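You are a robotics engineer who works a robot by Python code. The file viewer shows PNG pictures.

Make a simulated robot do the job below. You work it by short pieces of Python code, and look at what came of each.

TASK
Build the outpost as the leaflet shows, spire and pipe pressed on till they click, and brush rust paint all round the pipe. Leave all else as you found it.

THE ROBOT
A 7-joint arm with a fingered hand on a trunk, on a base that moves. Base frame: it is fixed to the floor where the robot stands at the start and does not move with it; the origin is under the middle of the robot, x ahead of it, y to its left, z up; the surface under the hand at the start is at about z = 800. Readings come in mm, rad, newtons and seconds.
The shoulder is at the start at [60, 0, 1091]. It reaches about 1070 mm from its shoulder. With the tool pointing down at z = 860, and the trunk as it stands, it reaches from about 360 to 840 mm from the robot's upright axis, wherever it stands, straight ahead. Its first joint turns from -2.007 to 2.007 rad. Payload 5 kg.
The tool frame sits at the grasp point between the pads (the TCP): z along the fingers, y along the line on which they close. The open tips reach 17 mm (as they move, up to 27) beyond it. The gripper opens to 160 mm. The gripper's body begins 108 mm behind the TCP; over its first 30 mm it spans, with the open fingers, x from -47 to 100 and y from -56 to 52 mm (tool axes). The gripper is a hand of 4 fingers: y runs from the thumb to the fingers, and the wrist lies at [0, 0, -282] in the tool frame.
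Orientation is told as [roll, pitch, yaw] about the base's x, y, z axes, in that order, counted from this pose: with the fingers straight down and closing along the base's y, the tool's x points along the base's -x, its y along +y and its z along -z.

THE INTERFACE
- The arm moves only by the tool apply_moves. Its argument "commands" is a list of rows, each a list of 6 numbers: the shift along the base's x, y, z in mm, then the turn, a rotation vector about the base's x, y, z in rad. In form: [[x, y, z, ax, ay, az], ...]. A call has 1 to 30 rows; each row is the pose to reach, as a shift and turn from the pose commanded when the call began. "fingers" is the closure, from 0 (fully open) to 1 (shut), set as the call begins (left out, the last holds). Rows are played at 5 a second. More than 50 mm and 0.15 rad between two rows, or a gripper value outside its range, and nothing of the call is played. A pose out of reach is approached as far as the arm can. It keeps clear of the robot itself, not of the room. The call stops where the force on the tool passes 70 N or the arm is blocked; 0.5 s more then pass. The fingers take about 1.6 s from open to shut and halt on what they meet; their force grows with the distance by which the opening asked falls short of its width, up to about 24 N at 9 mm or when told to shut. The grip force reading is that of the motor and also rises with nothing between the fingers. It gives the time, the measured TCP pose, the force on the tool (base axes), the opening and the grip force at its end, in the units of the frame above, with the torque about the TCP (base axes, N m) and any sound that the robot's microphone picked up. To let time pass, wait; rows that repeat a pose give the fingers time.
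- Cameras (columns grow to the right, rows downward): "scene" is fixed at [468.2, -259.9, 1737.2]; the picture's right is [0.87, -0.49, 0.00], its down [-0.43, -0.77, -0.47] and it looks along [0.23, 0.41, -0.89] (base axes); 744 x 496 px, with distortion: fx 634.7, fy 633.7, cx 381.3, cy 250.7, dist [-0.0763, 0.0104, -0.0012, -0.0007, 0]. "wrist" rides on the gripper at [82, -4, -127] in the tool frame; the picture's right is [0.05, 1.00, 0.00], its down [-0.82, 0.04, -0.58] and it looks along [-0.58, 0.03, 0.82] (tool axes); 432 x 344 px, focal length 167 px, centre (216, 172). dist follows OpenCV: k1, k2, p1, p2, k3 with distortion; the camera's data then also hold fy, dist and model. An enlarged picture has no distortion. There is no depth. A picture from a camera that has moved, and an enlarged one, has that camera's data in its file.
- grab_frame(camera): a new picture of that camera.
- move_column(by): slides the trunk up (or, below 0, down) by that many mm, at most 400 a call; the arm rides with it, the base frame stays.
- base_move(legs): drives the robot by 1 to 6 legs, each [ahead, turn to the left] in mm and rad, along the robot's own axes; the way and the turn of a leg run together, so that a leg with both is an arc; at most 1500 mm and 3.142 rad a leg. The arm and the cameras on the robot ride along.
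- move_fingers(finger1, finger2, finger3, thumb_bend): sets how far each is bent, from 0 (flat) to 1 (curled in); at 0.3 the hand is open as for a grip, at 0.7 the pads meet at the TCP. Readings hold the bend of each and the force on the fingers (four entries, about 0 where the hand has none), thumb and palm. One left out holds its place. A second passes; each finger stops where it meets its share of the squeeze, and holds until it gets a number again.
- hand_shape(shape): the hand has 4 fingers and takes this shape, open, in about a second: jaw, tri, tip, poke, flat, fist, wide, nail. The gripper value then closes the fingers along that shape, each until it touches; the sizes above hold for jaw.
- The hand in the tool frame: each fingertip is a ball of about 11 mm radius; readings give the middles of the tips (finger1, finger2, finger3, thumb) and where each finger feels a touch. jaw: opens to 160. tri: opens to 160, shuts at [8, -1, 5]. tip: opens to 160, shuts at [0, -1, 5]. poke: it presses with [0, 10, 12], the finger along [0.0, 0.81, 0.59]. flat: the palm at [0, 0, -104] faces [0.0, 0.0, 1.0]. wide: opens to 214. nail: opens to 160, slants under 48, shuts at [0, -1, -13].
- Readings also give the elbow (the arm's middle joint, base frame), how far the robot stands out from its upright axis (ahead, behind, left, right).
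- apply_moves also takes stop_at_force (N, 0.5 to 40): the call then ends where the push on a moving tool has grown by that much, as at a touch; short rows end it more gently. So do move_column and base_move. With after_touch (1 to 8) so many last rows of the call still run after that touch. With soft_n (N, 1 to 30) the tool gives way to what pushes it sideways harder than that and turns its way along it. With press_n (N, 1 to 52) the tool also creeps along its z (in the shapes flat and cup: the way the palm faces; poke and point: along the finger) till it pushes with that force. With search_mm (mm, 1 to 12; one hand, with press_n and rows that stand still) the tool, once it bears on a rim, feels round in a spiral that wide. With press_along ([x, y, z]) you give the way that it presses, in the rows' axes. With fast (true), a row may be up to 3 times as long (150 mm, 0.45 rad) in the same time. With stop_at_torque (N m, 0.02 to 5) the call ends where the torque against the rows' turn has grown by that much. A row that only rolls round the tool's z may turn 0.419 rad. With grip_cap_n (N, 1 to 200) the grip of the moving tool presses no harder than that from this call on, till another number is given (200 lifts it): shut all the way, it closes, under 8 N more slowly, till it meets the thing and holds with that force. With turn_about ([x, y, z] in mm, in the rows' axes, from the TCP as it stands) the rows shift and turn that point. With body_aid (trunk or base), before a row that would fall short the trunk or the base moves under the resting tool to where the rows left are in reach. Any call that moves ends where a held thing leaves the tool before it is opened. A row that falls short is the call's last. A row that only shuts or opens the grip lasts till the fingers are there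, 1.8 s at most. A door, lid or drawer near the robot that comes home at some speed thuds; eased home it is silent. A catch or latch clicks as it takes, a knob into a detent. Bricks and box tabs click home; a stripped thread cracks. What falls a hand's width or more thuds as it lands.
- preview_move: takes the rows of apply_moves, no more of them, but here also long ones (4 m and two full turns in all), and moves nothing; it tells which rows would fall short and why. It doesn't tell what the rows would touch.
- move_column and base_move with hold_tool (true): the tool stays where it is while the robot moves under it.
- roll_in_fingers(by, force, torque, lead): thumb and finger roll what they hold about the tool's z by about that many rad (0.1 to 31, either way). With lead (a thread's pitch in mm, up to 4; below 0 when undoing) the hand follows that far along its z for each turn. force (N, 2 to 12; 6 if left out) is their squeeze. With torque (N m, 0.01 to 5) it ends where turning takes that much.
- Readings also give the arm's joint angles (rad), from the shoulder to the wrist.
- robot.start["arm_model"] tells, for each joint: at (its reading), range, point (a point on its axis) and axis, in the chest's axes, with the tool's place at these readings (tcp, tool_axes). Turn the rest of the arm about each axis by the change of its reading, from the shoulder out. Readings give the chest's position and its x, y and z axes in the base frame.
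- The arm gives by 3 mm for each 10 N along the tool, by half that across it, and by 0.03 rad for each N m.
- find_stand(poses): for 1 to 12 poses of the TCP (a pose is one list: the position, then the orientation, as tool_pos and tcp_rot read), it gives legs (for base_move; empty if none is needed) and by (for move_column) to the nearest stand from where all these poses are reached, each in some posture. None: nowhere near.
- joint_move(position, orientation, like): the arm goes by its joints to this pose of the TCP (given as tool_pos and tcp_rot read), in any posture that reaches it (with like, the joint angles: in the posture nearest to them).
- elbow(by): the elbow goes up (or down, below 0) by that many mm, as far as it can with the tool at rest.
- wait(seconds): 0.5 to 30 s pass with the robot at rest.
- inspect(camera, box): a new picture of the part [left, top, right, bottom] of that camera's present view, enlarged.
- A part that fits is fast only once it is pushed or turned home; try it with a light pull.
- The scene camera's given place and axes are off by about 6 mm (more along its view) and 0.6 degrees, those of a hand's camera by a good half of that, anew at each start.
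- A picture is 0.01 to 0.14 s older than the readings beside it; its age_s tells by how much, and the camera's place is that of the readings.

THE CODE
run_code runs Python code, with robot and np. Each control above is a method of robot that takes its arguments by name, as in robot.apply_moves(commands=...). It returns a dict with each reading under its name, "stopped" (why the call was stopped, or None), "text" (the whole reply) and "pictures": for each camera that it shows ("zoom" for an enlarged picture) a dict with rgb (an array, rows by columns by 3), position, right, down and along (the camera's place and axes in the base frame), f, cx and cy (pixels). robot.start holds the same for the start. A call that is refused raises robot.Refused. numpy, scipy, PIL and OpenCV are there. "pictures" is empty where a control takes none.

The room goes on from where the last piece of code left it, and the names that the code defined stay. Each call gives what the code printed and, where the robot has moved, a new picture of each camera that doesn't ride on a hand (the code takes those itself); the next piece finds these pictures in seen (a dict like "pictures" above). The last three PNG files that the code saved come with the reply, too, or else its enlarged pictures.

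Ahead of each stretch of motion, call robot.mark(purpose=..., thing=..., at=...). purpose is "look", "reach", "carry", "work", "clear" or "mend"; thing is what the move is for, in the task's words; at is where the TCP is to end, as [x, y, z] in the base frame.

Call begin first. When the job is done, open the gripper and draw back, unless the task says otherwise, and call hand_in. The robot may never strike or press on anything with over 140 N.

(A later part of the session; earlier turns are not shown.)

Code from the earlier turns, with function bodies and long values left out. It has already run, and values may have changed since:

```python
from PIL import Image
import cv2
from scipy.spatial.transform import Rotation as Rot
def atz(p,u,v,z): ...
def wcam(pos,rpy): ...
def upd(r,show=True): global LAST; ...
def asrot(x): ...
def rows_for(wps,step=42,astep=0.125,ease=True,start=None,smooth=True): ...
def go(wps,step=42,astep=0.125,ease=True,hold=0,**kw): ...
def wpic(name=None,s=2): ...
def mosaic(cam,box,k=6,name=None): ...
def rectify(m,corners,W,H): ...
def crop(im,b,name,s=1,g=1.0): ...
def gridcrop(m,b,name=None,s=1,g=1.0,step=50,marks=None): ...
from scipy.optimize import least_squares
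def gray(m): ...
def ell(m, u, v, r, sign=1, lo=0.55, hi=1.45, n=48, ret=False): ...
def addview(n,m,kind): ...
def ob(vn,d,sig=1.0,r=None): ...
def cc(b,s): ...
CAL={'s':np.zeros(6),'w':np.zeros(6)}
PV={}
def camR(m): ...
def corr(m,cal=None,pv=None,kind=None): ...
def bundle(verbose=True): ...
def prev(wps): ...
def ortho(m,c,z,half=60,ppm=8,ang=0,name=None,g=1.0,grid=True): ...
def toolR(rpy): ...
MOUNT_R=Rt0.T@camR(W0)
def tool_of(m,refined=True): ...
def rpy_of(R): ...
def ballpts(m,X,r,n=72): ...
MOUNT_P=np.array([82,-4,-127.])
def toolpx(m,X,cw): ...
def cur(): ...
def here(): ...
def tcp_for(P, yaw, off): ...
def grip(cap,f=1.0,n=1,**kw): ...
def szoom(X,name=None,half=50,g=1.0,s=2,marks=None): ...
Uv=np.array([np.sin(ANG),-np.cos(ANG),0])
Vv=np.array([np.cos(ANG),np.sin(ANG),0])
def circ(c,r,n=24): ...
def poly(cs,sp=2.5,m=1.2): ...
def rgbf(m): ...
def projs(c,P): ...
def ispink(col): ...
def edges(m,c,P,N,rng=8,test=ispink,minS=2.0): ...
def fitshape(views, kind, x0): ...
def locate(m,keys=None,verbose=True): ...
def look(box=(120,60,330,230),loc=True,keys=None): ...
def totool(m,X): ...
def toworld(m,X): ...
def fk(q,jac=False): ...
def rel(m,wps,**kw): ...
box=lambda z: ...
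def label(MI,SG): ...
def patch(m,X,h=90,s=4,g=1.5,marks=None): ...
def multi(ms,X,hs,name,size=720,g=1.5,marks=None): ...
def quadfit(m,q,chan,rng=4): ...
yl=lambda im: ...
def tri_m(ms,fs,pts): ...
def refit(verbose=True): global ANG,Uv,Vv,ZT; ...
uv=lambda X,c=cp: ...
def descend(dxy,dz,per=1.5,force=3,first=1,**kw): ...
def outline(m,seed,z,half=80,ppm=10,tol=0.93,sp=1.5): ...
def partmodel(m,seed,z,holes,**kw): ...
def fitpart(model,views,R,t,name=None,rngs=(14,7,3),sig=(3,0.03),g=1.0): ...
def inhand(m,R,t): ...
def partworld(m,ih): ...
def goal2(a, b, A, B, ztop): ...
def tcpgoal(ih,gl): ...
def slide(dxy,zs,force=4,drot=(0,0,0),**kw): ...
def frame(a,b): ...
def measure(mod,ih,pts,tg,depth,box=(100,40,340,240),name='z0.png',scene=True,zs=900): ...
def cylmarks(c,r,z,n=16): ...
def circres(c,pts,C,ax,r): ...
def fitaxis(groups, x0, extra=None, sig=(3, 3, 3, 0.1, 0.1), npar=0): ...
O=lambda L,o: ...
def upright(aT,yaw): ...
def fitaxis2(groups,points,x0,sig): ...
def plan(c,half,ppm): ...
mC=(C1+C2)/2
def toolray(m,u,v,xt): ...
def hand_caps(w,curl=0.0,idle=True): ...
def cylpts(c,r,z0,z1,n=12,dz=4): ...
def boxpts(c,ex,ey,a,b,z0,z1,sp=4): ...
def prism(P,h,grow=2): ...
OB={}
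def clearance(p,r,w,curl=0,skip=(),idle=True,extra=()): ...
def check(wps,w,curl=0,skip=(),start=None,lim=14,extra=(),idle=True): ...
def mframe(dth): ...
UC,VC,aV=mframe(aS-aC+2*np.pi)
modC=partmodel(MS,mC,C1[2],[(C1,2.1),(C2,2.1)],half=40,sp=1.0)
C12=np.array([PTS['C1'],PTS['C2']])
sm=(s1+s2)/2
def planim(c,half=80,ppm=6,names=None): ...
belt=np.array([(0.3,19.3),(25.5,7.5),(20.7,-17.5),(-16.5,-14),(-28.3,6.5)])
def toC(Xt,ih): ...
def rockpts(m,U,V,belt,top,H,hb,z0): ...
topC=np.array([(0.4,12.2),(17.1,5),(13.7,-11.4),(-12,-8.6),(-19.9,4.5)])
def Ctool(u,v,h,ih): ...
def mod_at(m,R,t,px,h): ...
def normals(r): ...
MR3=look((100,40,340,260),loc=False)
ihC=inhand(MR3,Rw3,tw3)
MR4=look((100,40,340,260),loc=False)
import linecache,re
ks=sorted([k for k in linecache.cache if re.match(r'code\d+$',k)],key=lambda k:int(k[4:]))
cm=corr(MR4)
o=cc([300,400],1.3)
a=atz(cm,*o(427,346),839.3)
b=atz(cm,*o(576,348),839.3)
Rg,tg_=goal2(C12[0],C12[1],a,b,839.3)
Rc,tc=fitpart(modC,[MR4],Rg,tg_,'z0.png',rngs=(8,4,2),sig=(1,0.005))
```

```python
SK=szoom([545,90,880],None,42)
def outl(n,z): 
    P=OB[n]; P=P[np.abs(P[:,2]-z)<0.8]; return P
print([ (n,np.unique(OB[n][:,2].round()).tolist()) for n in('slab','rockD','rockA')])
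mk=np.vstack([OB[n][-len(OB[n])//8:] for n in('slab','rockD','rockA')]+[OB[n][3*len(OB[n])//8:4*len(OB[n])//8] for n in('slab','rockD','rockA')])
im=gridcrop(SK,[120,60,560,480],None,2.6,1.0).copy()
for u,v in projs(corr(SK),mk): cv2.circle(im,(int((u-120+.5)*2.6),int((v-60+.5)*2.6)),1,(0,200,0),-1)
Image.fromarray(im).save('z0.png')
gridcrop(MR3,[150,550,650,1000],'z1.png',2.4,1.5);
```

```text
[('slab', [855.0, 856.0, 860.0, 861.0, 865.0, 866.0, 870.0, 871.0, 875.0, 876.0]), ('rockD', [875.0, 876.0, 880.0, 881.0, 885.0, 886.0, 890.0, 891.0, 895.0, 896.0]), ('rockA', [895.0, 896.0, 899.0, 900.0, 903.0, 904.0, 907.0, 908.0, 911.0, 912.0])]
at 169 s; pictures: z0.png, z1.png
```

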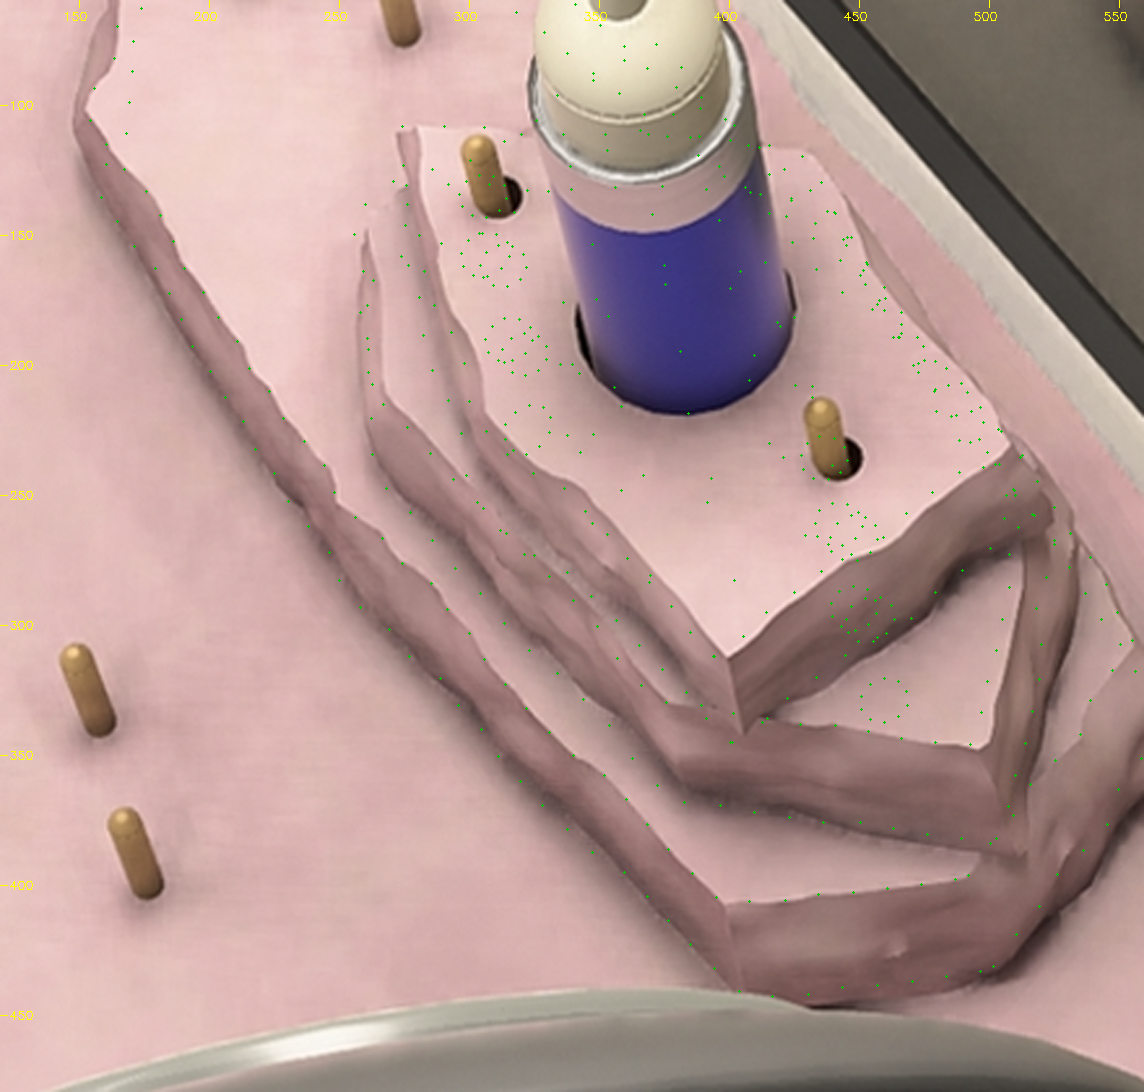

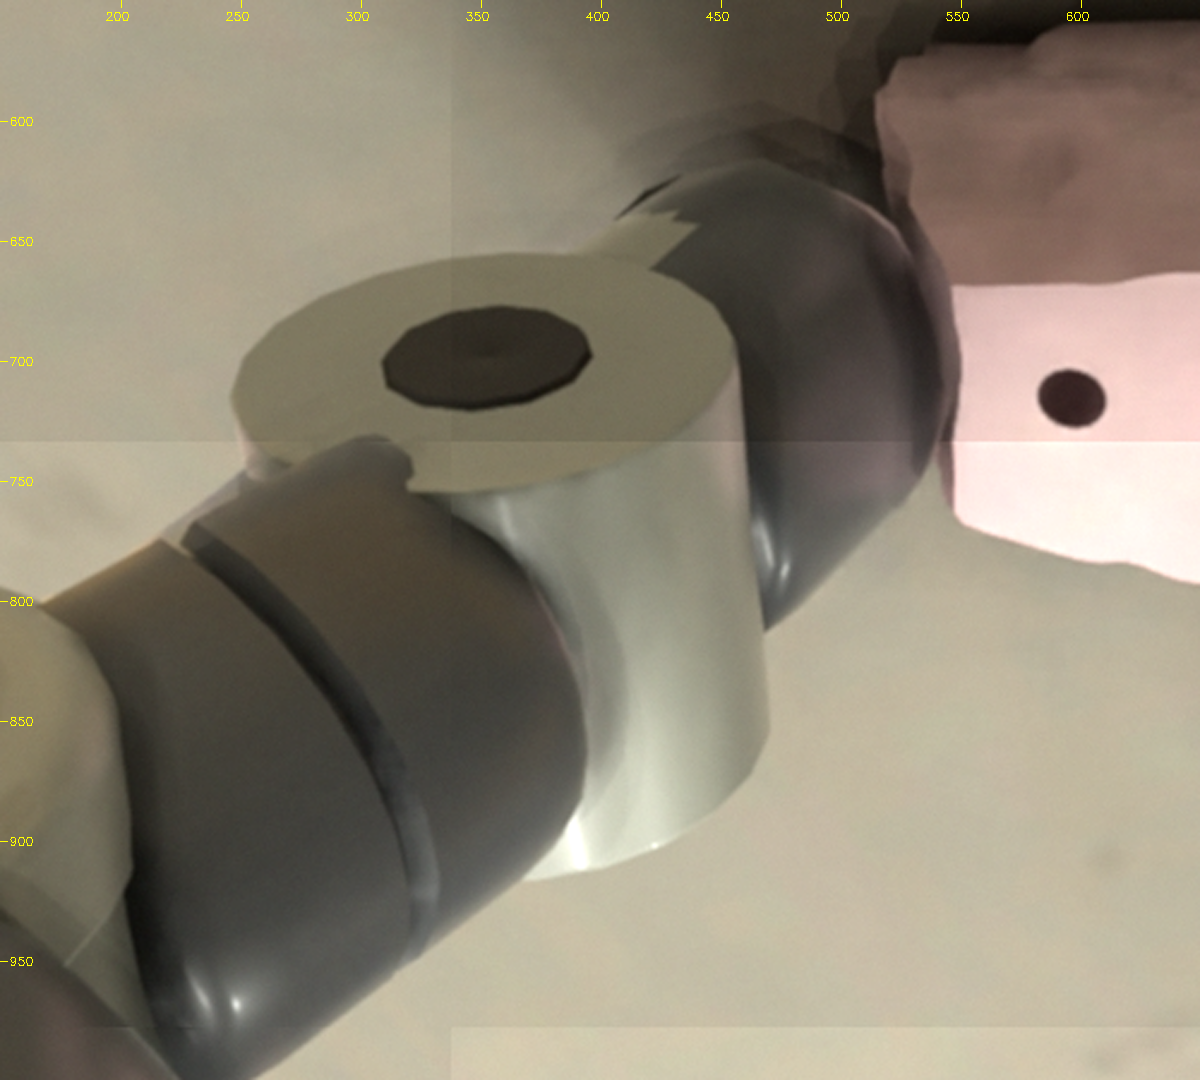

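```python
o=cc([150,550],2.4)
near=O([(232,395),(262,330),(380,272),(515,253),(620,262),(700,297),(735,345),(722,400),(660,452),(560,480),(450,493),(240,425)],o)
far=O([(768,730),(755,775),(710,815),(655,848),(590,870),(530,880)],o)
def toolray(m,q):
    cw=CAL['w']; R=MOUNT_R@Rot.from_rotvec(cw[3:]).as_matrix(); p=MOUNT_P+MOUNT_R@cw[:3]
    return p,R@np.array([(q[0]-m['cx'])/m['f'],(q[1]-m['cy'])/m['f'],1])
def onx(m,q,x): p,d=toolray(m,q); return p+d*(x-p[0])/d[0]
f=lambda x:[np.hypot(*(onx(MR3,q,-0.7+s*x[3])[1:]-x[:2]))-x[2] for L,s in((near,1),(far,-1)) for q in L]
s=least_squares(f,[-41,-19,13,13]); print(s.x,np.abs(s.fun).max())
gridcrop(MR3,[0,500,1440,1320],'z1.png',1,1.5);
print(PV.keys())
```

```text
[-43.7 -17.7  12.9  12.6] 0.5223321800731817
dict_keys(['A', 'B', 'W0', 'C', 'D', 'E', 'G', 'v8', 'v9', 'v10', 'v11', 'v12', 'v13', 'J', 'v15', 'v16', 'v17', 'v18', 'v19', 'v20', 'v21', 'v22', 'v23', 'v24', 'v25', 'v26', 'v27', 'v28', 'v29', 'v30', 'v31', 'v32', 'v33', 'v34', 'v35'])
at 169 s; pictures: z1.png
```

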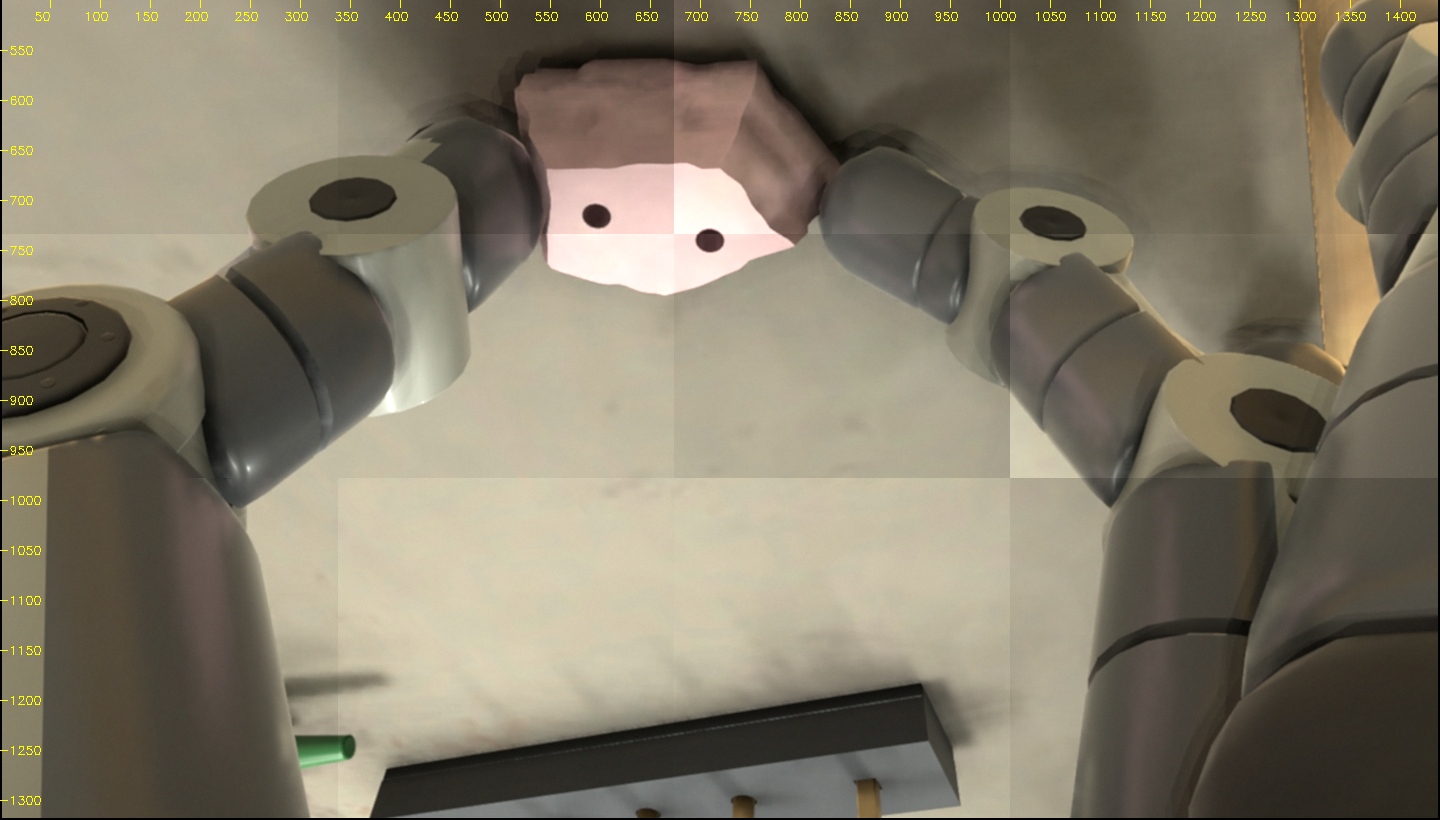

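```python
def hand_caps(w,curl=0.0,idle=True):
    h=w/2; f=[np.array([0,h+9,6.]),np.array([0,h+9+np.interp(w,[5,28,47,160],[21,18.8,15.3,-3]),-12.7]),np.array([0,np.interp(w,[5,28,47,160],[51,55.5,60,68]),-52]),np.array([0,35,-105.])]
    t=[np.array([0,-h-12.3,4.]),np.array([0,-h-12.3-np.interp(w,[5,28,44,160],[14,12,9.5,-4]),-17.7]),np.array([0,-np.interp(w,[5,28,47,160],[55,59,62,80]),-55]),np.array([0,-35,-120.])]
    caps=[('f2tip',f[0],f[1],11),('f2mid',f[1],f[2],12.5),('f2prox',f[2],f[3],14),('thtip',t[0],t[1],12.5),('thmid',t[1],t[2],14),('thprox',t[2],t[3],18)]
    caps+=[('thnail',t[0]+[-5,-1,13.5],t[0]+[5,-1,13.5],1.5)]
    if idle:
        for x in(30,-30):
            tp=np.array([x,124-16*curl,-14+12*curl]); dp=np.array([x,104-8*curl,-33+8*curl]); pp=np.array([x,76-2*curl,-62+3*curl])
            caps+=[('idle%d'%x,tp,dp,11.5),('idlem%d'%x,dp,pp,13),('idlep%d'%x,pp,np.array([x,35,-105.]),14)]
    caps+=[('wrist',np.array([0,0,-170.]),np.array([0,0,-270.]),52)]
    return caps
def Wm(u,v,z,c=sm): return np.r_[(c+Uv*u+Vv*v)[:2],z]
def pose_from(fc,tcn,pitch,w):
    # hand pose that puts finger centre at fc and thumb centre at tcn
    a=np.array([0,w/2+9,6.]); b=np.array([0,-w/2-12.3,4.]); d=fc-tcn
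    f=lambda e:toolR((e[0],pitch,e[1]))@(a-b)/np.linalg.norm(a-b)-d/np.linalg.norm(d)
    e=least_squares(f,[0,np.arctan2(-d[0],d[1])]).x; rp=(e[0],pitch,e[1]); return (fc+tcn)/2-toolR(rp)@(a+b)/2,rp
from scipy.spatial import ConvexHull
def facept(i,t,h,beltv=belt,top=topC,H=26,hb=6):
    k=max(0,(h-hb)/(H-hb)); P=beltv*(1-k)+top*k; a,b=P[i],P[(i+1)%5]; d=(b-a)/np.linalg.norm(b-a); n=np.array([-d[1],d[0]])
    tap=np.arctan(((beltv[i]+beltv[(i+1)%5])/2-(top[i]+top[(i+1)%5])/2)@n/(H-hb))
    return np.r_[a+(b-a)*t,h],np.r_[n*np.cos(tap),np.sin(tap)]
res=[]
for nm,i in(('F51',4),('F12',0)):
  for t in np.arange(0.15,0.95,0.1):
    for ht,hf in((13,11),(17,15),(20,18),(20,14),(17,11)):
      pt,nt=facept(i,t,ht)
      best=None
      for tf in np.arange(0.12,0.9,0.02):
        pf,nf=facept(2,tf,hf); L=(pt-pf)/np.linalg.norm(pt-pf); ang=np.degrees(max(np.arccos(L@nt),np.arccos(-L@nf)))
        if best is None or ang<best[0]: best=(ang,tf,pf,nf)
      ang,tf,pf,nf=best; ct=pt+nt*10.5; cf=pf+nf*9.5; w=np.linalg.norm(ct-cf)-21.3
      for pitch in (-0.5,-0.35,-0.2,0,0.2,0.35,0.5):
        zb=866.5
        p,rp=pose_from(Wm(cf[0],cf[1],zb+cf[2]),Wm(ct[0],ct[1],zb+ct[2]),pitch,w)
        cl=clearance(p,rp,w,0.7,skip=[n for n in OB if n not in('slab','rockD','rockA','tower','dowels','edow','car')]); k=min(cl,key=lambda n:cl[n][0])
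        res.append((round(cl[k][0],1),round(ang,1),nm,round(t,2),round(tf,2),ht,hf,pitch,k,cl[k][1],np.round(pt[:2],1).tolist(),round(w,1),np.round(rp,2).tolist()))
for nm in('F51','F12'):
    for r_ in sorted([x for x in res if x[2]==nm],key=lambda x:-x[0])[:14]: print(r_)
```

```text
(np.float64(9.2), np.float64(38.6), 'F51', np.float64(0.15), np.float64(0.88), 20, 18, 0.2, 'slab', 'thtip', [-19.0, 6.5], np.float64(16.7), [-0.01, 0.2, 2.06])
(np.float64(9.2), np.float64(38.6), 'F51', np.float64(0.15), np.float64(0.88), 20, 18, 0.35, 'slab', 'thtip', [-19.0, 6.5], np.float64(16.7), [-0.01, 0.35, 2.05])
(np.float64(9.2), np.float64(38.6), 'F51', np.float64(0.15), np.float64(0.88), 20, 18, 0.5, 'slab', 'thtip', [-19.0, 6.5], np.float64(16.7), [-0.02, 0.5, 2.04])
(np.float64(9.2), np.float64(43.2), 'F51', np.float64(0.15), np.float64(0.88), 20, 14, 0, 'slab', 'thtip', [-19.0, 6.5], np.float64(18.0), [-0.11, 0.0, 2.05])
(np.float64(9.2), np.float64(43.2), 'F51', np.float64(0.15), np.float64(0.88), 20, 14, 0.2, 'slab', 'thtip', [-19.0, 6.5], np.float64(18.0), [-0.12, 0.2, 2.01])
(np.float64(9.2), np.float64(43.2), 'F51', np.float64(0.15), np.float64(0.88), 20, 14, 0.35, 'slab', 'thtip', [-19.0, 6.5], np.float64(18.0), [-0.12, 0.35, 1.99])
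(np.float64(9.2), np.float64(43.2), 'F51', np.float64(0.15), np.float64(0.88), 20, 14, 0.5, 'slab', 'thtip', [-19.0, 6.5], np.float64(18.0), [-0.13, 0.5, 1.96])
(np.float64(8.3), np.float64(33.0), 'F51', np.float64(0.25), np.float64(0.88), 20, 18, 0.2, 'slab', 'thtip', [-16.7, 7.4], np.float64(16.9), [-0.01, 0.2, 1.99])
(np.float64(8.3), np.float64(33.0), 'F51', np.float64(0.25), np.float64(0.88), 20, 18, 0.35, 'slab', 'thtip', [-16.7, 7.4], np.float64(16.9), [-0.01, 0.35, 1.98])
(np.float64(8.3), np.float64(33.0), 'F51', np.float64(0.25), np.float64(0.88), 20, 18, 0.5, 'slab', 'thtip', [-16.7, 7.4], np.float64(16.9), [-0.02, 0.5, 1.97])
(np.float64(8.3), np.float64(38.9), 'F51', np.float64(0.25), np.float64(0.88), 20, 14, 0, 'slab', 'thtip', [-16.7, 7.4], np.float64(18.3), [-0.11, 0.0, 1.98])
(np.float64(8.3), np.float64(38.9), 'F51', np.float64(0.25), np.float64(0.88), 20, 14, 0.2, 'slab', 'thtip', [-16.7, 7.4], np.float64(18.3), [-0.11, 0.2, 1.95])
(np.float64(8.3), np.float64(38.9), 'F51', np.float64(0.25), np.float64(0.88), 20, 14, 0.35, 'slab', 'thtip', [-16.7, 7.4], np.float64(18.3), [-0.12, 0.35, 1.92])
(np.float64(8.3), np.float64(38.9), 'F51', np.float64(0.25), np.float64(0.88), 20, 14, 0.5, 'slab', 'thtip', [-16.7, 7.4], np.float64(18.3), [-0.13, 0.5, 1.9])
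(np.float64(0.9), np.float64(31.0), 'F12', np.float64(0.85), np.float64(0.12), 20, 14, -0.35, 'rockA', 'thmid', [16.7, 7.0], np.float64(19.9), [-0.12, -0.35, 1.62])
(np.float64(0.8), np.float64(31.0), 'F12', np.float64(0.85), np.float64(0.12), 20, 14, -0.5, 'rockA', 'thmid', [16.7, 7.0], np.float64(19.9), [-0.13, -0.5, 1.65])
(np.float64(-0.0), np.float64(30.5), 'F12', np.float64(0.75), np.float64(0.16), 20, 14, -0.35, 'rockA', 'thmid', [14.8, 7.9], np.float64(20.5), [-0.12, -0.35, 1.64])
(np.float64(-0.2), np.float64(31.0), 'F12', np.float64(0.85), np.float64(0.12), 20, 14, -0.2, 'tower', 'thprox', [16.7, 7.0], np.float64(19.9), [-0.11, -0.2, 1.6])
(np.float64(-0.3), np.float64(30.5), 'F12', np.float64(0.75), np.float64(0.16), 20, 14, -0.5, 'rockA', 'thmid', [14.8, 7.9], np.float64(20.5), [-0.13, -0.5, 1.67])
(np.float64(-0.6), np.float64(30.2), 'F12', np.float64(0.85), np.float64(0.12), 17, 11, -0.35, 'rockA', 'thmid', [17.8, 7.5], np.float64(21.3), [-0.12, -0.35, 1.62])
(np.float64(-0.7), np.float64(30.2), 'F12', np.float64(0.85), np.float64(0.12), 17, 11, -0.2, 'rockA', 'thmid', [17.8, 7.5], np.float64(21.3), [-0.11, -0.2, 1.6])
(np.float64(-0.8), np.float64(30.2), 'F12', np.float64(0.85), np.float64(0.12), 17, 11, -0.5, 'rockA', 'thmid', [17.8, 7.5], np.float64(21.3), [-0.13, -0.5, 1.65])
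(np.float64(-0.9), np.float64(30.1), 'F12', np.float64(0.65), np.float64(0.22), 20, 14, -0.35, 'rockA', 'thmid', [12.9, 8.8], np.float64(21.2), [-0.12, -0.35, 1.64])
(np.float64(-1.2), np.float64(30.1), 'F12', np.float64(0.65), np.float64(0.22), 20, 14, -0.5, 'rockA', 'thmid', [12.9, 8.8], np.float64(21.2), [-0.13, -0.5, 1.67])
(np.float64(-1.7), np.float64(29.7), 'F12', np.float64(0.75), np.float64(0.16), 17, 11, -0.35, 'rockA', 'thmid', [15.7, 8.4], np.float64(22.0), [-0.11, -0.35, 1.64])
(np.float64(-1.8), np.float64(21.6), 'F12', np.float64(0.85), np.float64(0.12), 20, 18, -0.35, 'rockA', 'thmid', [16.7, 7.0], np.float64(18.6), [-0.02, -0.35, 1.55])
(np.float64(-1.9), np.float64(29.8), 'F12', np.float64(0.55), np.float64(0.28), 20, 14, -0.5, 'rockA', 'thmid', [11.0, 9.6], np.float64(21.8), [-0.13, -0.5, 1.67])
(np.float64(-1.9), np.float64(29.8), 'F12', np.float64(0.55), np.float64(0.28), 20, 14, -0.35, 'rockA', 'thmid', [11.0, 9.6], np.float64(21.8), [-0.11, -0.35, 1.64])
at 169 s; pictures: none, as the robot has not moved
```

```python
res=[]
for nm,i in(('F51',4),):
  for t in np.arange(0.35,1.0,0.1):
    for ht,hf in((13,13),(15,15),(17,17),(20,20),(20,19)):
      pt,nt=facept(i,t,ht)
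      best=None
      for tf in np.arange(0.12,0.9,0.02):
        pf,nf=facept(2,tf,hf); L=(pt-pf)/np.linalg.norm(pt-pf); ang=np.degrees(max(np.arccos(L@nt),np.arccos(-L@nf)))
        if best is None or ang<best[0]: best=(ang,tf,pf,nf)
      ang,tf,pf,nf=best; ct=pt+nt*10.5; cf=pf+nf*9.5; w=np.linalg.norm(ct-cf)-21.3
      row=[]
      for pitch in (0,0.15,0.3,0.45):
        zb=866.5
        p,rp=pose_from(Wm(cf[0],cf[1],zb+cf[2]),Wm(ct[0],ct[1],zb+ct[2]),pitch,w)
        cl=clearance(p,rp,w,0.7,skip=[n for n in OB if n not in('slab','rockD','rockA','tower','dowels','edow','car')]); k=min(cl,key=lambda n:cl[n][0])
        row.append('%.1f %s/%s'%(cl[k][0],k,cl[k][1]))
      print('t %.2f tf %.2f h %d/%d ang %.1f'%(t,tf,ht,hf,ang),np.round(pt[:2],1),np.round(pf[:2],1),'w %.0f'%w,np.round(rp,2).tolist(),row)
```

```text
t 0.35 tf 0.88 h 13/13 ang 24.7 [-16.4   9.7] [-10.9 -12.5] w 20 [0.04, 0.45, 1.96] ['0.0 tower/body', '2.4 slab/thtip', '2.4 slab/thtip', '2.4 slab/thtip']
t 0.35 tf 0.88 h 15/15 ang 24.7 [-15.8   9.3] [-10.6 -12. ] w 19 [0.04, 0.45, 1.96] ['0.6 tower/body', '3.8 slab/thtip', '3.8 slab/thtip', '3.8 slab/thtip']
t 0.35 tf 0.88 h 17/17 ang 24.8 [-15.3   8.9] [-10.3 -11.4] w 18 [0.04, 0.45, 1.95] ['2.5 rockA/thmid', '5.3 slab/thtip', '5.3 slab/thtip', '5.3 slab/thtip']
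t 0.35 tf 0.88 h 20/20 ang 24.8 [-14.4   8.3] [ -9.9 -10.6] w 17 [0.04, 0.45, 1.95] ['3.5 rockA/thmid', '6.3 rockA/thmid', '7.7 slab/thtip', '7.7 slab/thtip']
t 0.35 tf 0.88 h 20/19 ang 26.3 [-14.4   8.3] [-10.  -10.9] w 17 [0.01, 0.45, 1.93] ['4.1 rockA/thmid', '6.8 rockA/thmid', '7.7 slab/thtip', '7.7 slab/thtip']
t 0.45 tf 0.86 h 13/13 ang 21.8 [-13.8  10.8] [-10.3 -12.6] w 21 [0.04, 0.45, 1.91] ['-1.5 rockA/thmid', '1.5 slab/thtip', '1.5 slab/thtip', '1.5 slab/thtip']
t 0.45 tf 0.86 h 15/15 ang 21.6 [-13.3  10.3] [-10. -12.] w 20 [0.04, 0.45, 1.91] ['-0.8 rockA/thmid', '2.4 rockA/thmid', '2.9 slab/thtip', '2.9 slab/thtip']
t 0.45 tf 0.86 h 17/17 ang 21.4 [-12.9   9.9] [ -9.7 -11.5] w 19 [0.04, 0.45, 1.9] ['-0.0 rockA/thmid', '2.8 rockA/thmid', '4.4 slab/thtip', '4.4 slab/thtip']
t 0.45 tf 0.86 h 20/20 ang 21.1 [-12.2   9.3] [ -9.3 -10.6] w 17 [0.04, 0.45, 1.9] ['1.0 rockA/thmid', '3.7 rockA/thmid', '6.2 rockA/thmid', '6.8 slab/thtip']
t 0.45 tf 0.88 h 20/19 ang 21.9 [-12.2   9.3] [-10.  -10.9] w 18 [0.01, 0.45, 1.87] ['1.6 rockA/thmid', '4.1 rockA/thmid', '6.4 rockA/thmid', '6.8 slab/thtip']
t 0.55 tf 0.76 h 13/13 ang 21.8 [-11.2  11.9] [ -7.  -12.9] w 22 [0.04, 0.45, 1.92] ['-3.2 rockA/thmid', '-0.1 rockD/thmid', '0.2 slab/thtip', '0.2 slab/thtip']
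t 0.55 tf 0.78 h 15/15 ang 21.8 [-10.8  11.4] [ -7.4 -12.3] w 21 [0.04, 0.45, 1.9] ['-2.7 rockA/thmid', '0.2 rockA/thmid', '1.7 slab/thtip', '1.7 slab/thtip']
t 0.55 tf 0.78 h 17/17 ang 21.6 [-10.5  10.9] [ -7.2 -11.7] w 20 [0.04, 0.45, 1.9] ['-1.9 rockA/thmid', '0.8 rockA/thmid', '3.4 slab/thtip', '3.4 slab/thtip']
t 0.55 tf 0.78 h 20/20 ang 21.3 [-9.9 10.2] [ -6.9 -10.9] w 19 [0.04, 0.45, 1.9] ['-0.5 rockA/thmid', '1.8 rockA/thmid', '4.2 rockA/thmid', '5.9 rockD/thtip']
t 0.55 tf 0.80 h 20/19 ang 21.8 [-9.9 10.2] [ -7.6 -11.1] w 19 [0.01, 0.45, 1.87] ['0.0 rockA/thmid', '2.2 rockA/thmid', '4.5 rockA/thmid', '6.0 slab/thtip']
t 0.65 tf 0.68 h 13/13 ang 21.6 [-8.7 13. ] [ -4.3 -13.2] w 24 [0.03, 0.45, 1.92] ['-5.3 rockA/thmid', '-2.2 rockA/thmid', '-0.8 slab/thtip', '-0.8 slab/thtip']
t 0.65 tf 0.68 h 15/15 ang 21.6 [-8.4 12.4] [ -4.2 -12.6] w 23 [0.04, 0.45, 1.92] ['-4.4 rockA/thmid', '-1.5 rockA/thmid', '0.7 rockD/thmid', '0.9 slab/thtip']
t 0.65 tf 0.68 h 17/17 ang 21.6 [-8.1 11.9] [ -4.1 -12. ] w 22 [0.04, 0.45, 1.91] ['-3.4 rockA/thmid', '-0.9 rockA/thmid', '1.8 rockA/thmid', '2.7 slab/thtip']
t 0.65 tf 0.70 h 20/20 ang 21.5 [-7.6 11.1] [ -4.6 -11.1] w 20 [0.04, 0.45, 1.9] ['-2.2 rockA/thmid', '-0.0 rockA/thmid', '2.4 rockA/thmid', '3.9 rockD/thtip']
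t 0.65 tf 0.72 h 20/19 ang 21.6 [-7.6 11.1] [ -5.3 -11.3] w 20 [0.01, 0.45, 1.87] ['-1.7 rockA/thmid', '0.5 rockA/thmid', '2.6 rockA/thmid', '4.0 rockD/thtip']
t 0.75 tf 0.60 h 13/13 ang 21.4 [-6.1 14.1] [ -1.7 -13.4] w 25 [0.03, 0.45, 1.92] ['-7.1 rockA/thmid', '-4.2 rockA/thmid', '-2.2 rockD/thmid', '-1.6 slab/thtip']
t 0.75 tf 0.60 h 15/15 ang 21.4 [-5.9 13.5] [ -1.7 -12.8] w 24 [0.03, 0.45, 1.91] ['-6.1 rockA/thmid', '-3.6 rockA/thmid', '-0.8 rockA/thmid', '-0.2 rockD/thmid']
t 0.75 tf 0.60 h 17/17 ang 21.4 [-5.7 12.9] [ -1.7 -12.3] w 23 [0.04, 0.45, 1.91] ['-5.2 rockA/thmid', '-2.8 rockA/thmid', '-0.2 rockA/thmid', '1.2 rockD/thmid']
t 0.75 tf 0.60 h 20/20 ang 21.3 [-5.3 12. ] [ -1.7 -11.4] w 21 [0.04, 0.45, 1.91] ['-3.6 rockA/thmid', '-1.4 rockA/thmid', '0.6 rockA/thmid', '2.0 rockD/thtip']
t 0.75 tf 0.64 h 20/19 ang 21.5 [-5.3 12. ] [ -2.9 -11.6] w 21 [0.01, 0.45, 1.87] ['-3.2 rockA/thmid', '-1.2 rockA/thmid', '0.7 rockA/thmid', '2.0 rockD/thtip']
t 0.85 tf 0.52 h 13/13 ang 21.6 [-3.5 15.2] [  1.  -13.7] w 27 [0.03, 0.45, 1.91] ['-9.1 rockA/thmid', '-6.5 rockA/thmid', '-3.7 rockD/thmid', '-3.2 rockD/thmid']
t 0.85 tf 0.52 h 15/15 ang 21.4 [-3.4 14.5] [  0.9 -13.1] w 25 [0.03, 0.45, 1.91] ['-8.0 rockA/thmid', '-5.6 rockA/thmid', '-2.9 rockA/thmid', '-1.7 rockD/thmid']
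t 0.85 tf 0.52 h 17/17 ang 21.3 [-3.3 13.9] [  0.8 -12.5] w 24 [0.03, 0.45, 1.91] ['-6.8 rockA/thmid', '-4.5 rockA/thmid', '-2.3 rockA/thmid', '-1.0 rockD/thtip']
t 0.85 tf 0.52 h 20/20 ang 21.1 [-3.  12.9] [  0.6 -11.7] w 22 [0.04, 0.45, 1.9] ['-4.9 rockA/thmid', '-3.2 rockA/thmid', '-1.2 rockA/thmid', '0.1 rockD/thtip']
t 0.85 tf 0.56 h 20/19 ang 21.3 [-3.  12.9] [ -0.5 -11.8] w 22 [0.01, 0.45, 1.87] ['-4.4 dowels/thmid', '-3.0 rockA/thmid', '-1.0 rockA/thmid', '0.0 rockD/thtip']
t 0.95 tf 0.44 h 13/13 ang 21.7 [-0.9 16.3] [  3.7 -13.9] w 28 [0.03, 0.45, 1.91] ['-10.5 rockA/thmid', '-8.2 rockA/thmid', '-5.8 rockD/thtip', '-4.7 rockD/thmid']
t 0.95 tf 0.44 h 15/15 ang 21.6 [-0.9 15.6] [  3.5 -13.4] w 27 [0.03, 0.45, 1.91] ['-9.2 rockA/thmid', '-7.4 rockA/thmid', '-5.1 rockA/thmid', '-3.8 rockD/thtip']
t 0.95 tf 0.44 h 17/17 ang 21.4 [-0.8 14.9] [  3.3 -12.8] w 25 [0.03, 0.45, 1.9] ['-8.1 rockA/thmid', '-6.5 rockA/thmid', '-4.3 rockA/thmid', '-3.1 rockD/thtip']
t 0.95 tf 0.44 h 20/20 ang 21.2 [-0.8 13.9] [  3.  -11.9] w 23 [0.04, 0.45, 1.9] ['-6.6 dowels/thmid', '-4.8 rockA/thmid', '-2.9 rockA/thmid', '-2.0 rockD/thtip']
t 0.95 tf 0.48 h 20/19 ang 21.2 [-0.8 13.9] [  1.9 -12.1] w 23 [0.01, 0.45, 1.87] ['-6.1 dowels/thmid', '-4.4 rockA/thmid', '-2.8 rockA/thmid', '-2.0 rockD/thtip']
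at 169 s; pictures: none, as the robot has not moved
```

```python
tc=tc+[0,0,0.4]
UCn,VCn=Rc@UC,Rc@VC; mCn=Rc@mC+tc; UCn[2]=0; VCn[2]=0
OB['rockC']=rockpts(mCn,UCn,VCn,belt,topC,26,10.5,813.3)
def Wc(q): return np.r_[(mCn+UCn*q[0]+VCn*q[1])[:2],813.3+q[2]]
def vgrasp(t,h):
    pt,nt=facept(4,t,h); best=None
    for tf in np.arange(0.12,0.9,0.01):
        pf,nf=facept(2,tf,h); L=(pt-pf)/np.linalg.norm(pt-pf); ang=np.degrees(max(np.arccos(L@nt),np.arccos(-L@nf)))
        if best is None or ang<best[0]: best=(ang,tf,pf,nf)
    ang,tf,pf,nf=best; ct=pt+nt*10.5; cf=pf+nf*9.5; return cf,ct,np.linalg.norm(ct-cf)-21.3,tf
p0,r0=cur()
for t in(0.5,0.6):
  for pitch in(0.1,0.15,0.2,0.25,0.3,0.4):
    cf,ct,w,tf=vgrasp(t,19)
    g,rp=pose_from(Wc(cf),Wc(ct),pitch,w)
    row=[]
    for zb in(866.5,868):
        p,rq=pose_from(Wm(cf[0],cf[1],zb+cf[2]),Wm(ct[0],ct[1],zb+ct[2]),pitch,w)
        cl=clearance(p,rq,w,0.7,skip=[n for n in OB if n not in('slab','rockD','rockA','tower','dowels','edow','car')]); k=min(cl,key=lambda n:cl[n][0]); row.append('%.1f %s/%s'%(cl[k][0],k,cl[k][1]))
    print(t,round(tf,2),pitch,g,np.round(rp,2).tolist(),row, prev([(g+[0,0,25],(0,pitch/2,-2.3)),(g+[0,0,25],rp),(g,rp)])[:230] if t==0.5 else '')
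```

```text
0.5 0.82 0.1 [ 864.  -217.3  840.1] [0.04, 0.1, -1.25] ['1.6 rockA/thmid', '2.1 rockA/thmid'] every row is in reach
0.5 0.82 0.15 [ 864.1 -217.6  840.1] [0.04, 0.15, -1.25] ['2.4 rockA/thmid', '3.0 rockA/thmid'] every row is in reach
0.5 0.82 0.2 [ 864.2 -217.8  840. ] [0.04, 0.2, -1.25] ['3.3 rockA/thmid', '3.8 rockA/thmid'] would fall short: row 2, 3 (row 2: the arm is stretched; short by 2.0 mm and 0.209 rad; no clear posture reaches the last pose from here; it does with the base 100.0 mm ahead and 0.0 to the left; it does with the tool turned by [-
0.5 0.82 0.25 [ 864.2 -218.1  840. ] [0.04, 0.25, -1.25] ['4.1 rockA/thmid', '4.6 rockA/thmid'] would fall short: row 2, 3 (row 2: the arm is stretched; short by 1.0 mm and 0.332 rad; no clear posture reaches the last pose from here; it does with the base 100.0 mm ahead and 0.0 to the left; it does with the tool turned by [0
0.5 0.82 0.3 [ 864.3 -218.3  839.9] [0.04, 0.3, -1.25] ['5.0 rockA/thmid', '5.4 rockA/thmid'] would fall short: row 2, 3 (row 2: the arm is stretched; short by 2.0 mm and 0.419 rad; no clear posture reaches the last pose from here; it does with the base 100.0 mm ahead and 0.0 to the left; it does with the tool turned by [0
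0.5 0.82 0.4 [ 864.5 -218.7  839.7] [0.04, 0.4, -1.25] ['5.5 slab/thtip', '6.6 slab/thtip'] would fall short: row 2, 3 (row 2: the arm is stretched; short by 2.0 mm and 0.541 rad; no clear posture reaches the last pose from here; it does with the base 200.0 mm ahead and 0.0 to the left; it does with the tool turned by [0
0.6 0.73 0.1 [ 863.2 -214.9  840.1] [0.04, 0.1, -1.24] ['-0.2 rockA/thmid', '0.4 rockA/thmid'] 
0.6 0.73 0.15 [ 863.3 -215.2  840.1] [0.04, 0.15, -1.24] ['0.7 rockA/thmid', '1.2 rockA/thmid'] 
0.6 0.73 0.2 [ 863.4 -215.4  840. ] [0.04, 0.2, -1.24] ['1.5 rockA/thmid', '2.0 rockA/thmid'] 
0.6 0.73 0.25 [ 863.5 -215.6  839.9] [0.04, 0.25, -1.24] ['2.3 rockA/thmid', '2.8 rockA/thmid'] 
0.6 0.73 0.3 [ 863.6 -215.9  839.9] [0.04, 0.3, -1.24] ['3.1 rockA/thmid', '3.5 rockA/thmid'] 
0.6 0.73 0.4 [ 863.7 -216.3  839.7] [0.04, 0.4, -1.24] ['4.5 rockD/thtip', '4.8 rockD/thtip']
at 169 s; pictures: scene
```

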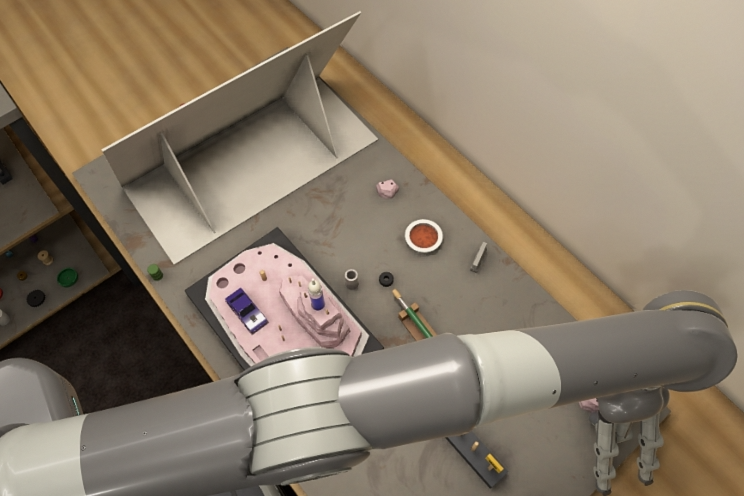

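```python
cf,ct,w,tf=vgrasp(0.68,16); gV,rpV=pose_from(Wc(cf),Wc(ct),0.0,w); print(gV,rpV,w,tf)
p0,r0=here()
wps=[(p0+[0,0,24],r0.as_euler('xyz')),((858,-209,870),(0,0,-2.3)),(gV+[0,0,30],rpV),(gV+[0,0,12],rpV)]
check(wps,44,0); print(prev(wps+[(gV,rpV)]))
robot.mark(purpose='mend',thing='larger small rock',at=[float(x) for x in gV])
r=go(wps,step=12,astep=0.135,hold=1,fingers=1-44/160,grip_cap_n=200); print(r['fingertips'])
MR=look((100,40,340,260),loc=False); S=szoom(mCn,None,34)
Rw,tw=fitpart(modC,[MR],Rc,tc,'z0.png',rngs=(14,7,3),sig=(3,0.005)); ihw=inhand(MR,Rw,tw)
print('finger goal in tool',Ctool(*cf,ihw),'thumb goal',Ctool(*ct,ihw))
gridcrop(MR,[300,400,1150,1000],'z1.png',1.3,1.3);
```

```text
[ 862.5 -212.8  837.1] (np.float64(0.03690346481695242), 0.0, np.float64(-1.2345333219734311)) 22.48848146138653 0.6600000000000005
here [ 851.5 -204.5  841.3] [-0.0763, -0.027, 2.8809]
clear: {'rockC': (6.1, 'f2tip', [851, -204, 849])}
every row is in reach
t 174.0 pos [861.7, -211.7, 849.3] rot [0.037, 0.002, -1.235] F [-0.5, -1.0, -0.2] w 43.5 ff [0.1, 0.1, 0.0, 0.0, 0.1, 0.1] stop None
    ["joints allow a turn about the tool's z of: [4.189, -2.094]"]
[[29.5, 123.8, -14.5], [-0.1, 33.4, 5.2], [-29.6, 121.9, -12.3], [-0.3, -34.8, 4.1]]
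fit n [132] med 0.03 d [-1.  -0.4 -0.2] rot mrad [0.5 0.1 1.2]
finger goal in tool [-1.9 19.2 18.4] thumb goal [ -1.9 -24.6  16.5]
at 174 s; pictures: scene, z0.png, z1.png
```

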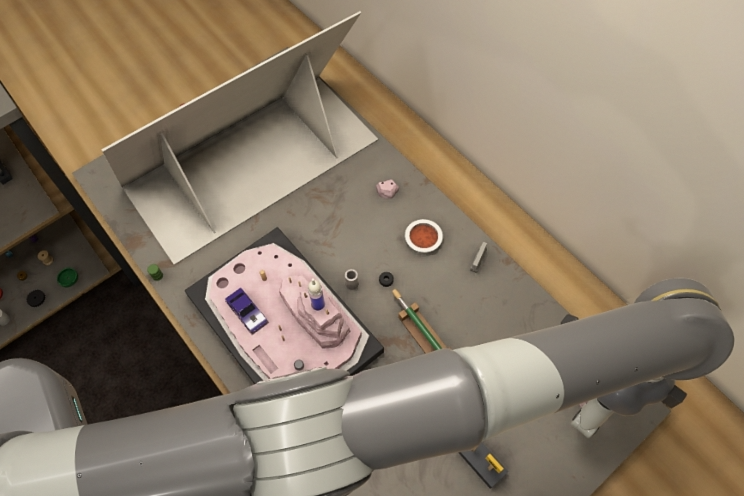

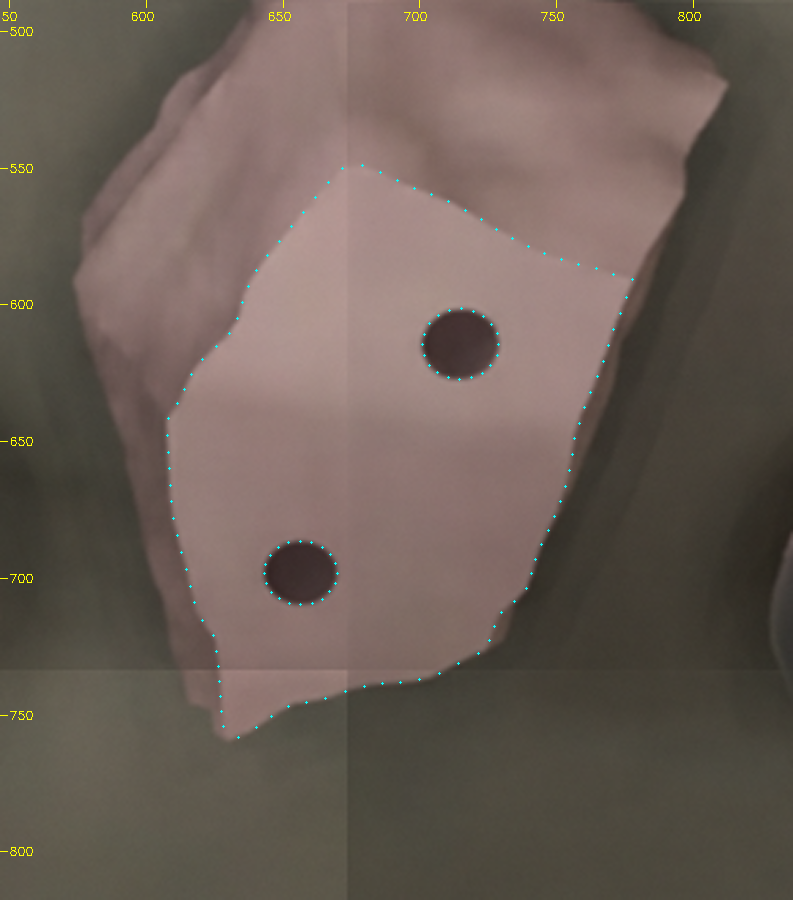

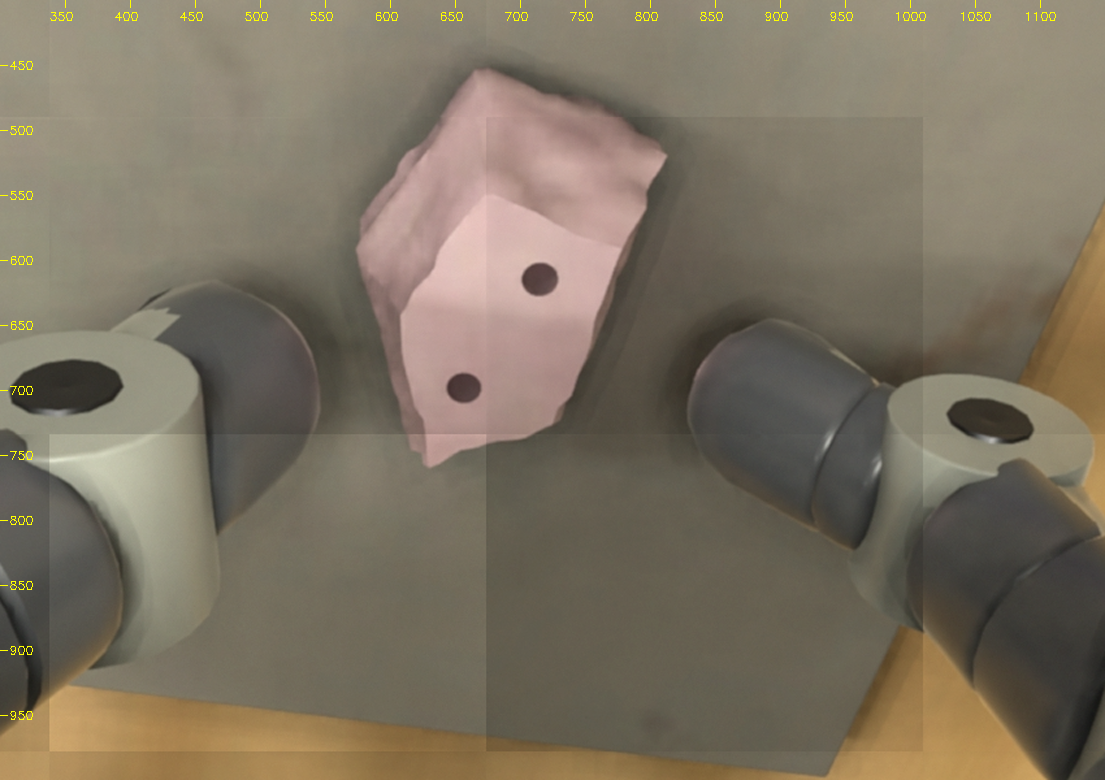

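```python
p,Rt=tool_of(MR); d=Rt@np.array([-0.8,-0.7,0]); 
r=slide(d[:2],[4,8,11.5,13.6,13.6],force=2); 
r=grip(6,1.0,2); normals(r)
MR3=look((100,40,340,260),loc=False)
Rw3,tw3=fitpart(modC,[MR3],Rw,tw,None,rngs=(20,14,7,3),sig=(3,0.03)); ihC=inhand(MR3,Rw3,tw3)
print(toC(r['fingertips'][1],ihC),toC(r['fingertips'][3],ihC))
gridcrop(MR3,[300,400,1150,1000],'z1.png',1.3,1.3);
```

```text
t 175.1 pos [862.6, -213.0, 833.8] rot [0.037, 0.002, -1.235] F [-0.4, -0.9, 0.3] w 43.5 ff [0.0, 0.1, 0.1, 0.0, 0.0, 0.0] stop None
    ["joints allow a turn about the tool's z of: [4.189, -2.094]"]
t 177.0 pos [862.4, -212.8, 834.0] rot [0.037, 0.002, -1.235] F [0.0, -0.2, -0.7] w 21.7 ff [0.1, 4.5, 0.0, 0.0, 4.7, 0.0] stop None
    ['mean force: [-0.04, 0.0, 0.12]', 'touch: [-, [1.7, 12.2, 7.9], -, [2.8, -14.5, 6.6]]', "joints allow a turn about the tool's z of: [4.189, -2.094]"]
   grip 5.6 [[29.8, 108.7, -2.8], [0.4, 20.5, 5.3], [-30.0, 108.9, -3.1], [0.4, -23.0, 3.4]] [0.16, 0.65, 0.14, 0.64]
  tip 1 len 8.8 side 9 down 17
  tip 3 len 9.4 side 16 down 20
fit n [132] med 0.03 d [ 1.2  0.2 -0.6] rot mrad [ 3.8 -3.  17.2]
[ -5.3 -21.   17.1] [-11.4  22.1  17.7]
at 177 s; pictures: scene, z1.png
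```

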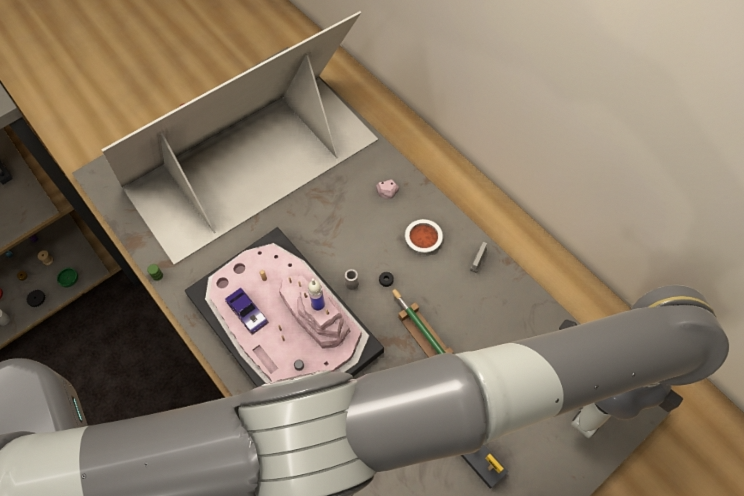

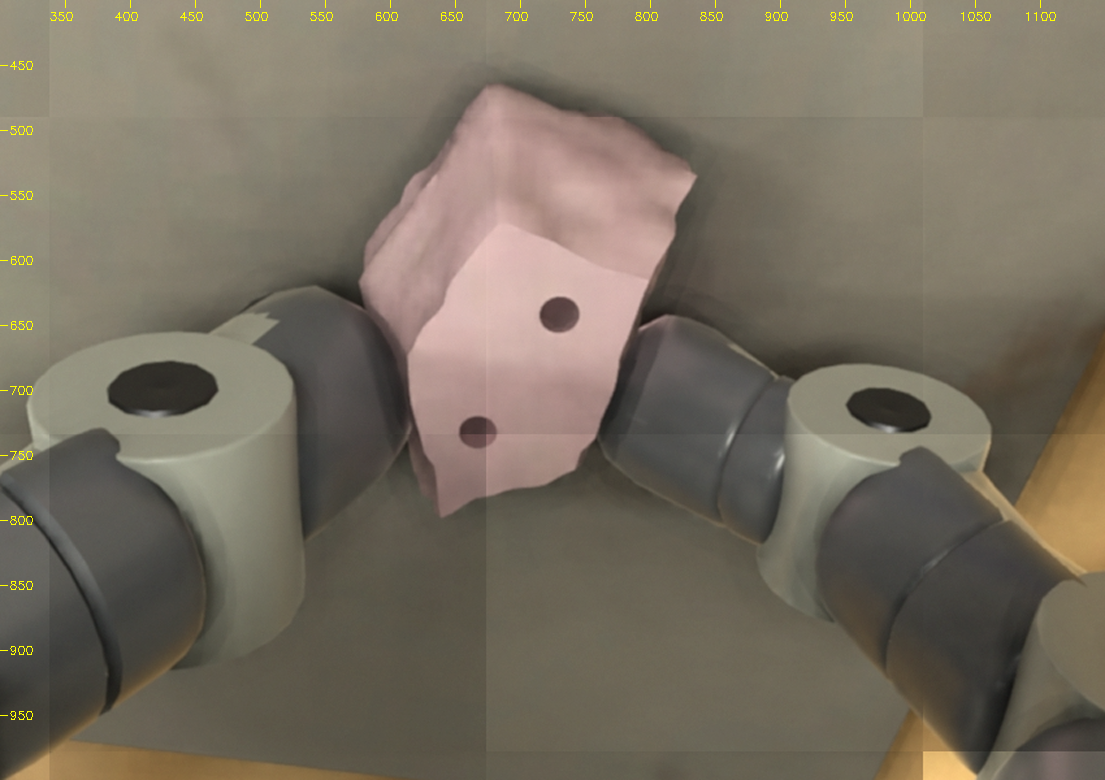

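```python
robot.mark(purpose='carry',thing='larger small rock',at=[855,-206,846])
r=upd(robot.apply_moves(commands=[[0,0,2,0,0,0],[0,0,5,0,0,0],[-3,3,9,0,0,0],[-8,7,12,0,0,0]])); print(r['fingertips'],r['grip_force']); normals(r)
MR4=look((100,40,340,260),loc=False)
Rw4,tw4=fitpart(modC,[MR4],*partworld(MR4,ihC),None,rngs=(20,14,7,3),sig=(3,0.05)); 
gridcrop(MR4,[300,400,1150,1000],'z1.png',1.3,1.3);
```

```text
t 178.2 pos [853.2, -208.5, 846.7] rot [0.039, -0.002, -1.233] F [-0.4, -0.5, -0.5] w 21.7 ff [0.0, 4.7, 0.0, 0.1, 4.6, 0.0] stop None
    ['touch: [-, [1.9, 13.6, 7.5], -, [2.3, -13.2, 7.9]]', "joints allow a turn about the tool's z of: [4.189, -2.094]"]
[[30.1, 94.6, 4.1], [0.4, 20.5, 5.3], [-30.6, 95.2, 4.8], [0.4, -23.0, 3.4]] 6.4
  tip 1 len 7.4 side 12 down 17
  tip 3 len 10.9 side 11 down 24
fit n [132] med 0.05 d [0.  0.1 0.1] rot mrad [0.9 3.9 0.2]
at 178 s; pictures: scene, z1.png
```

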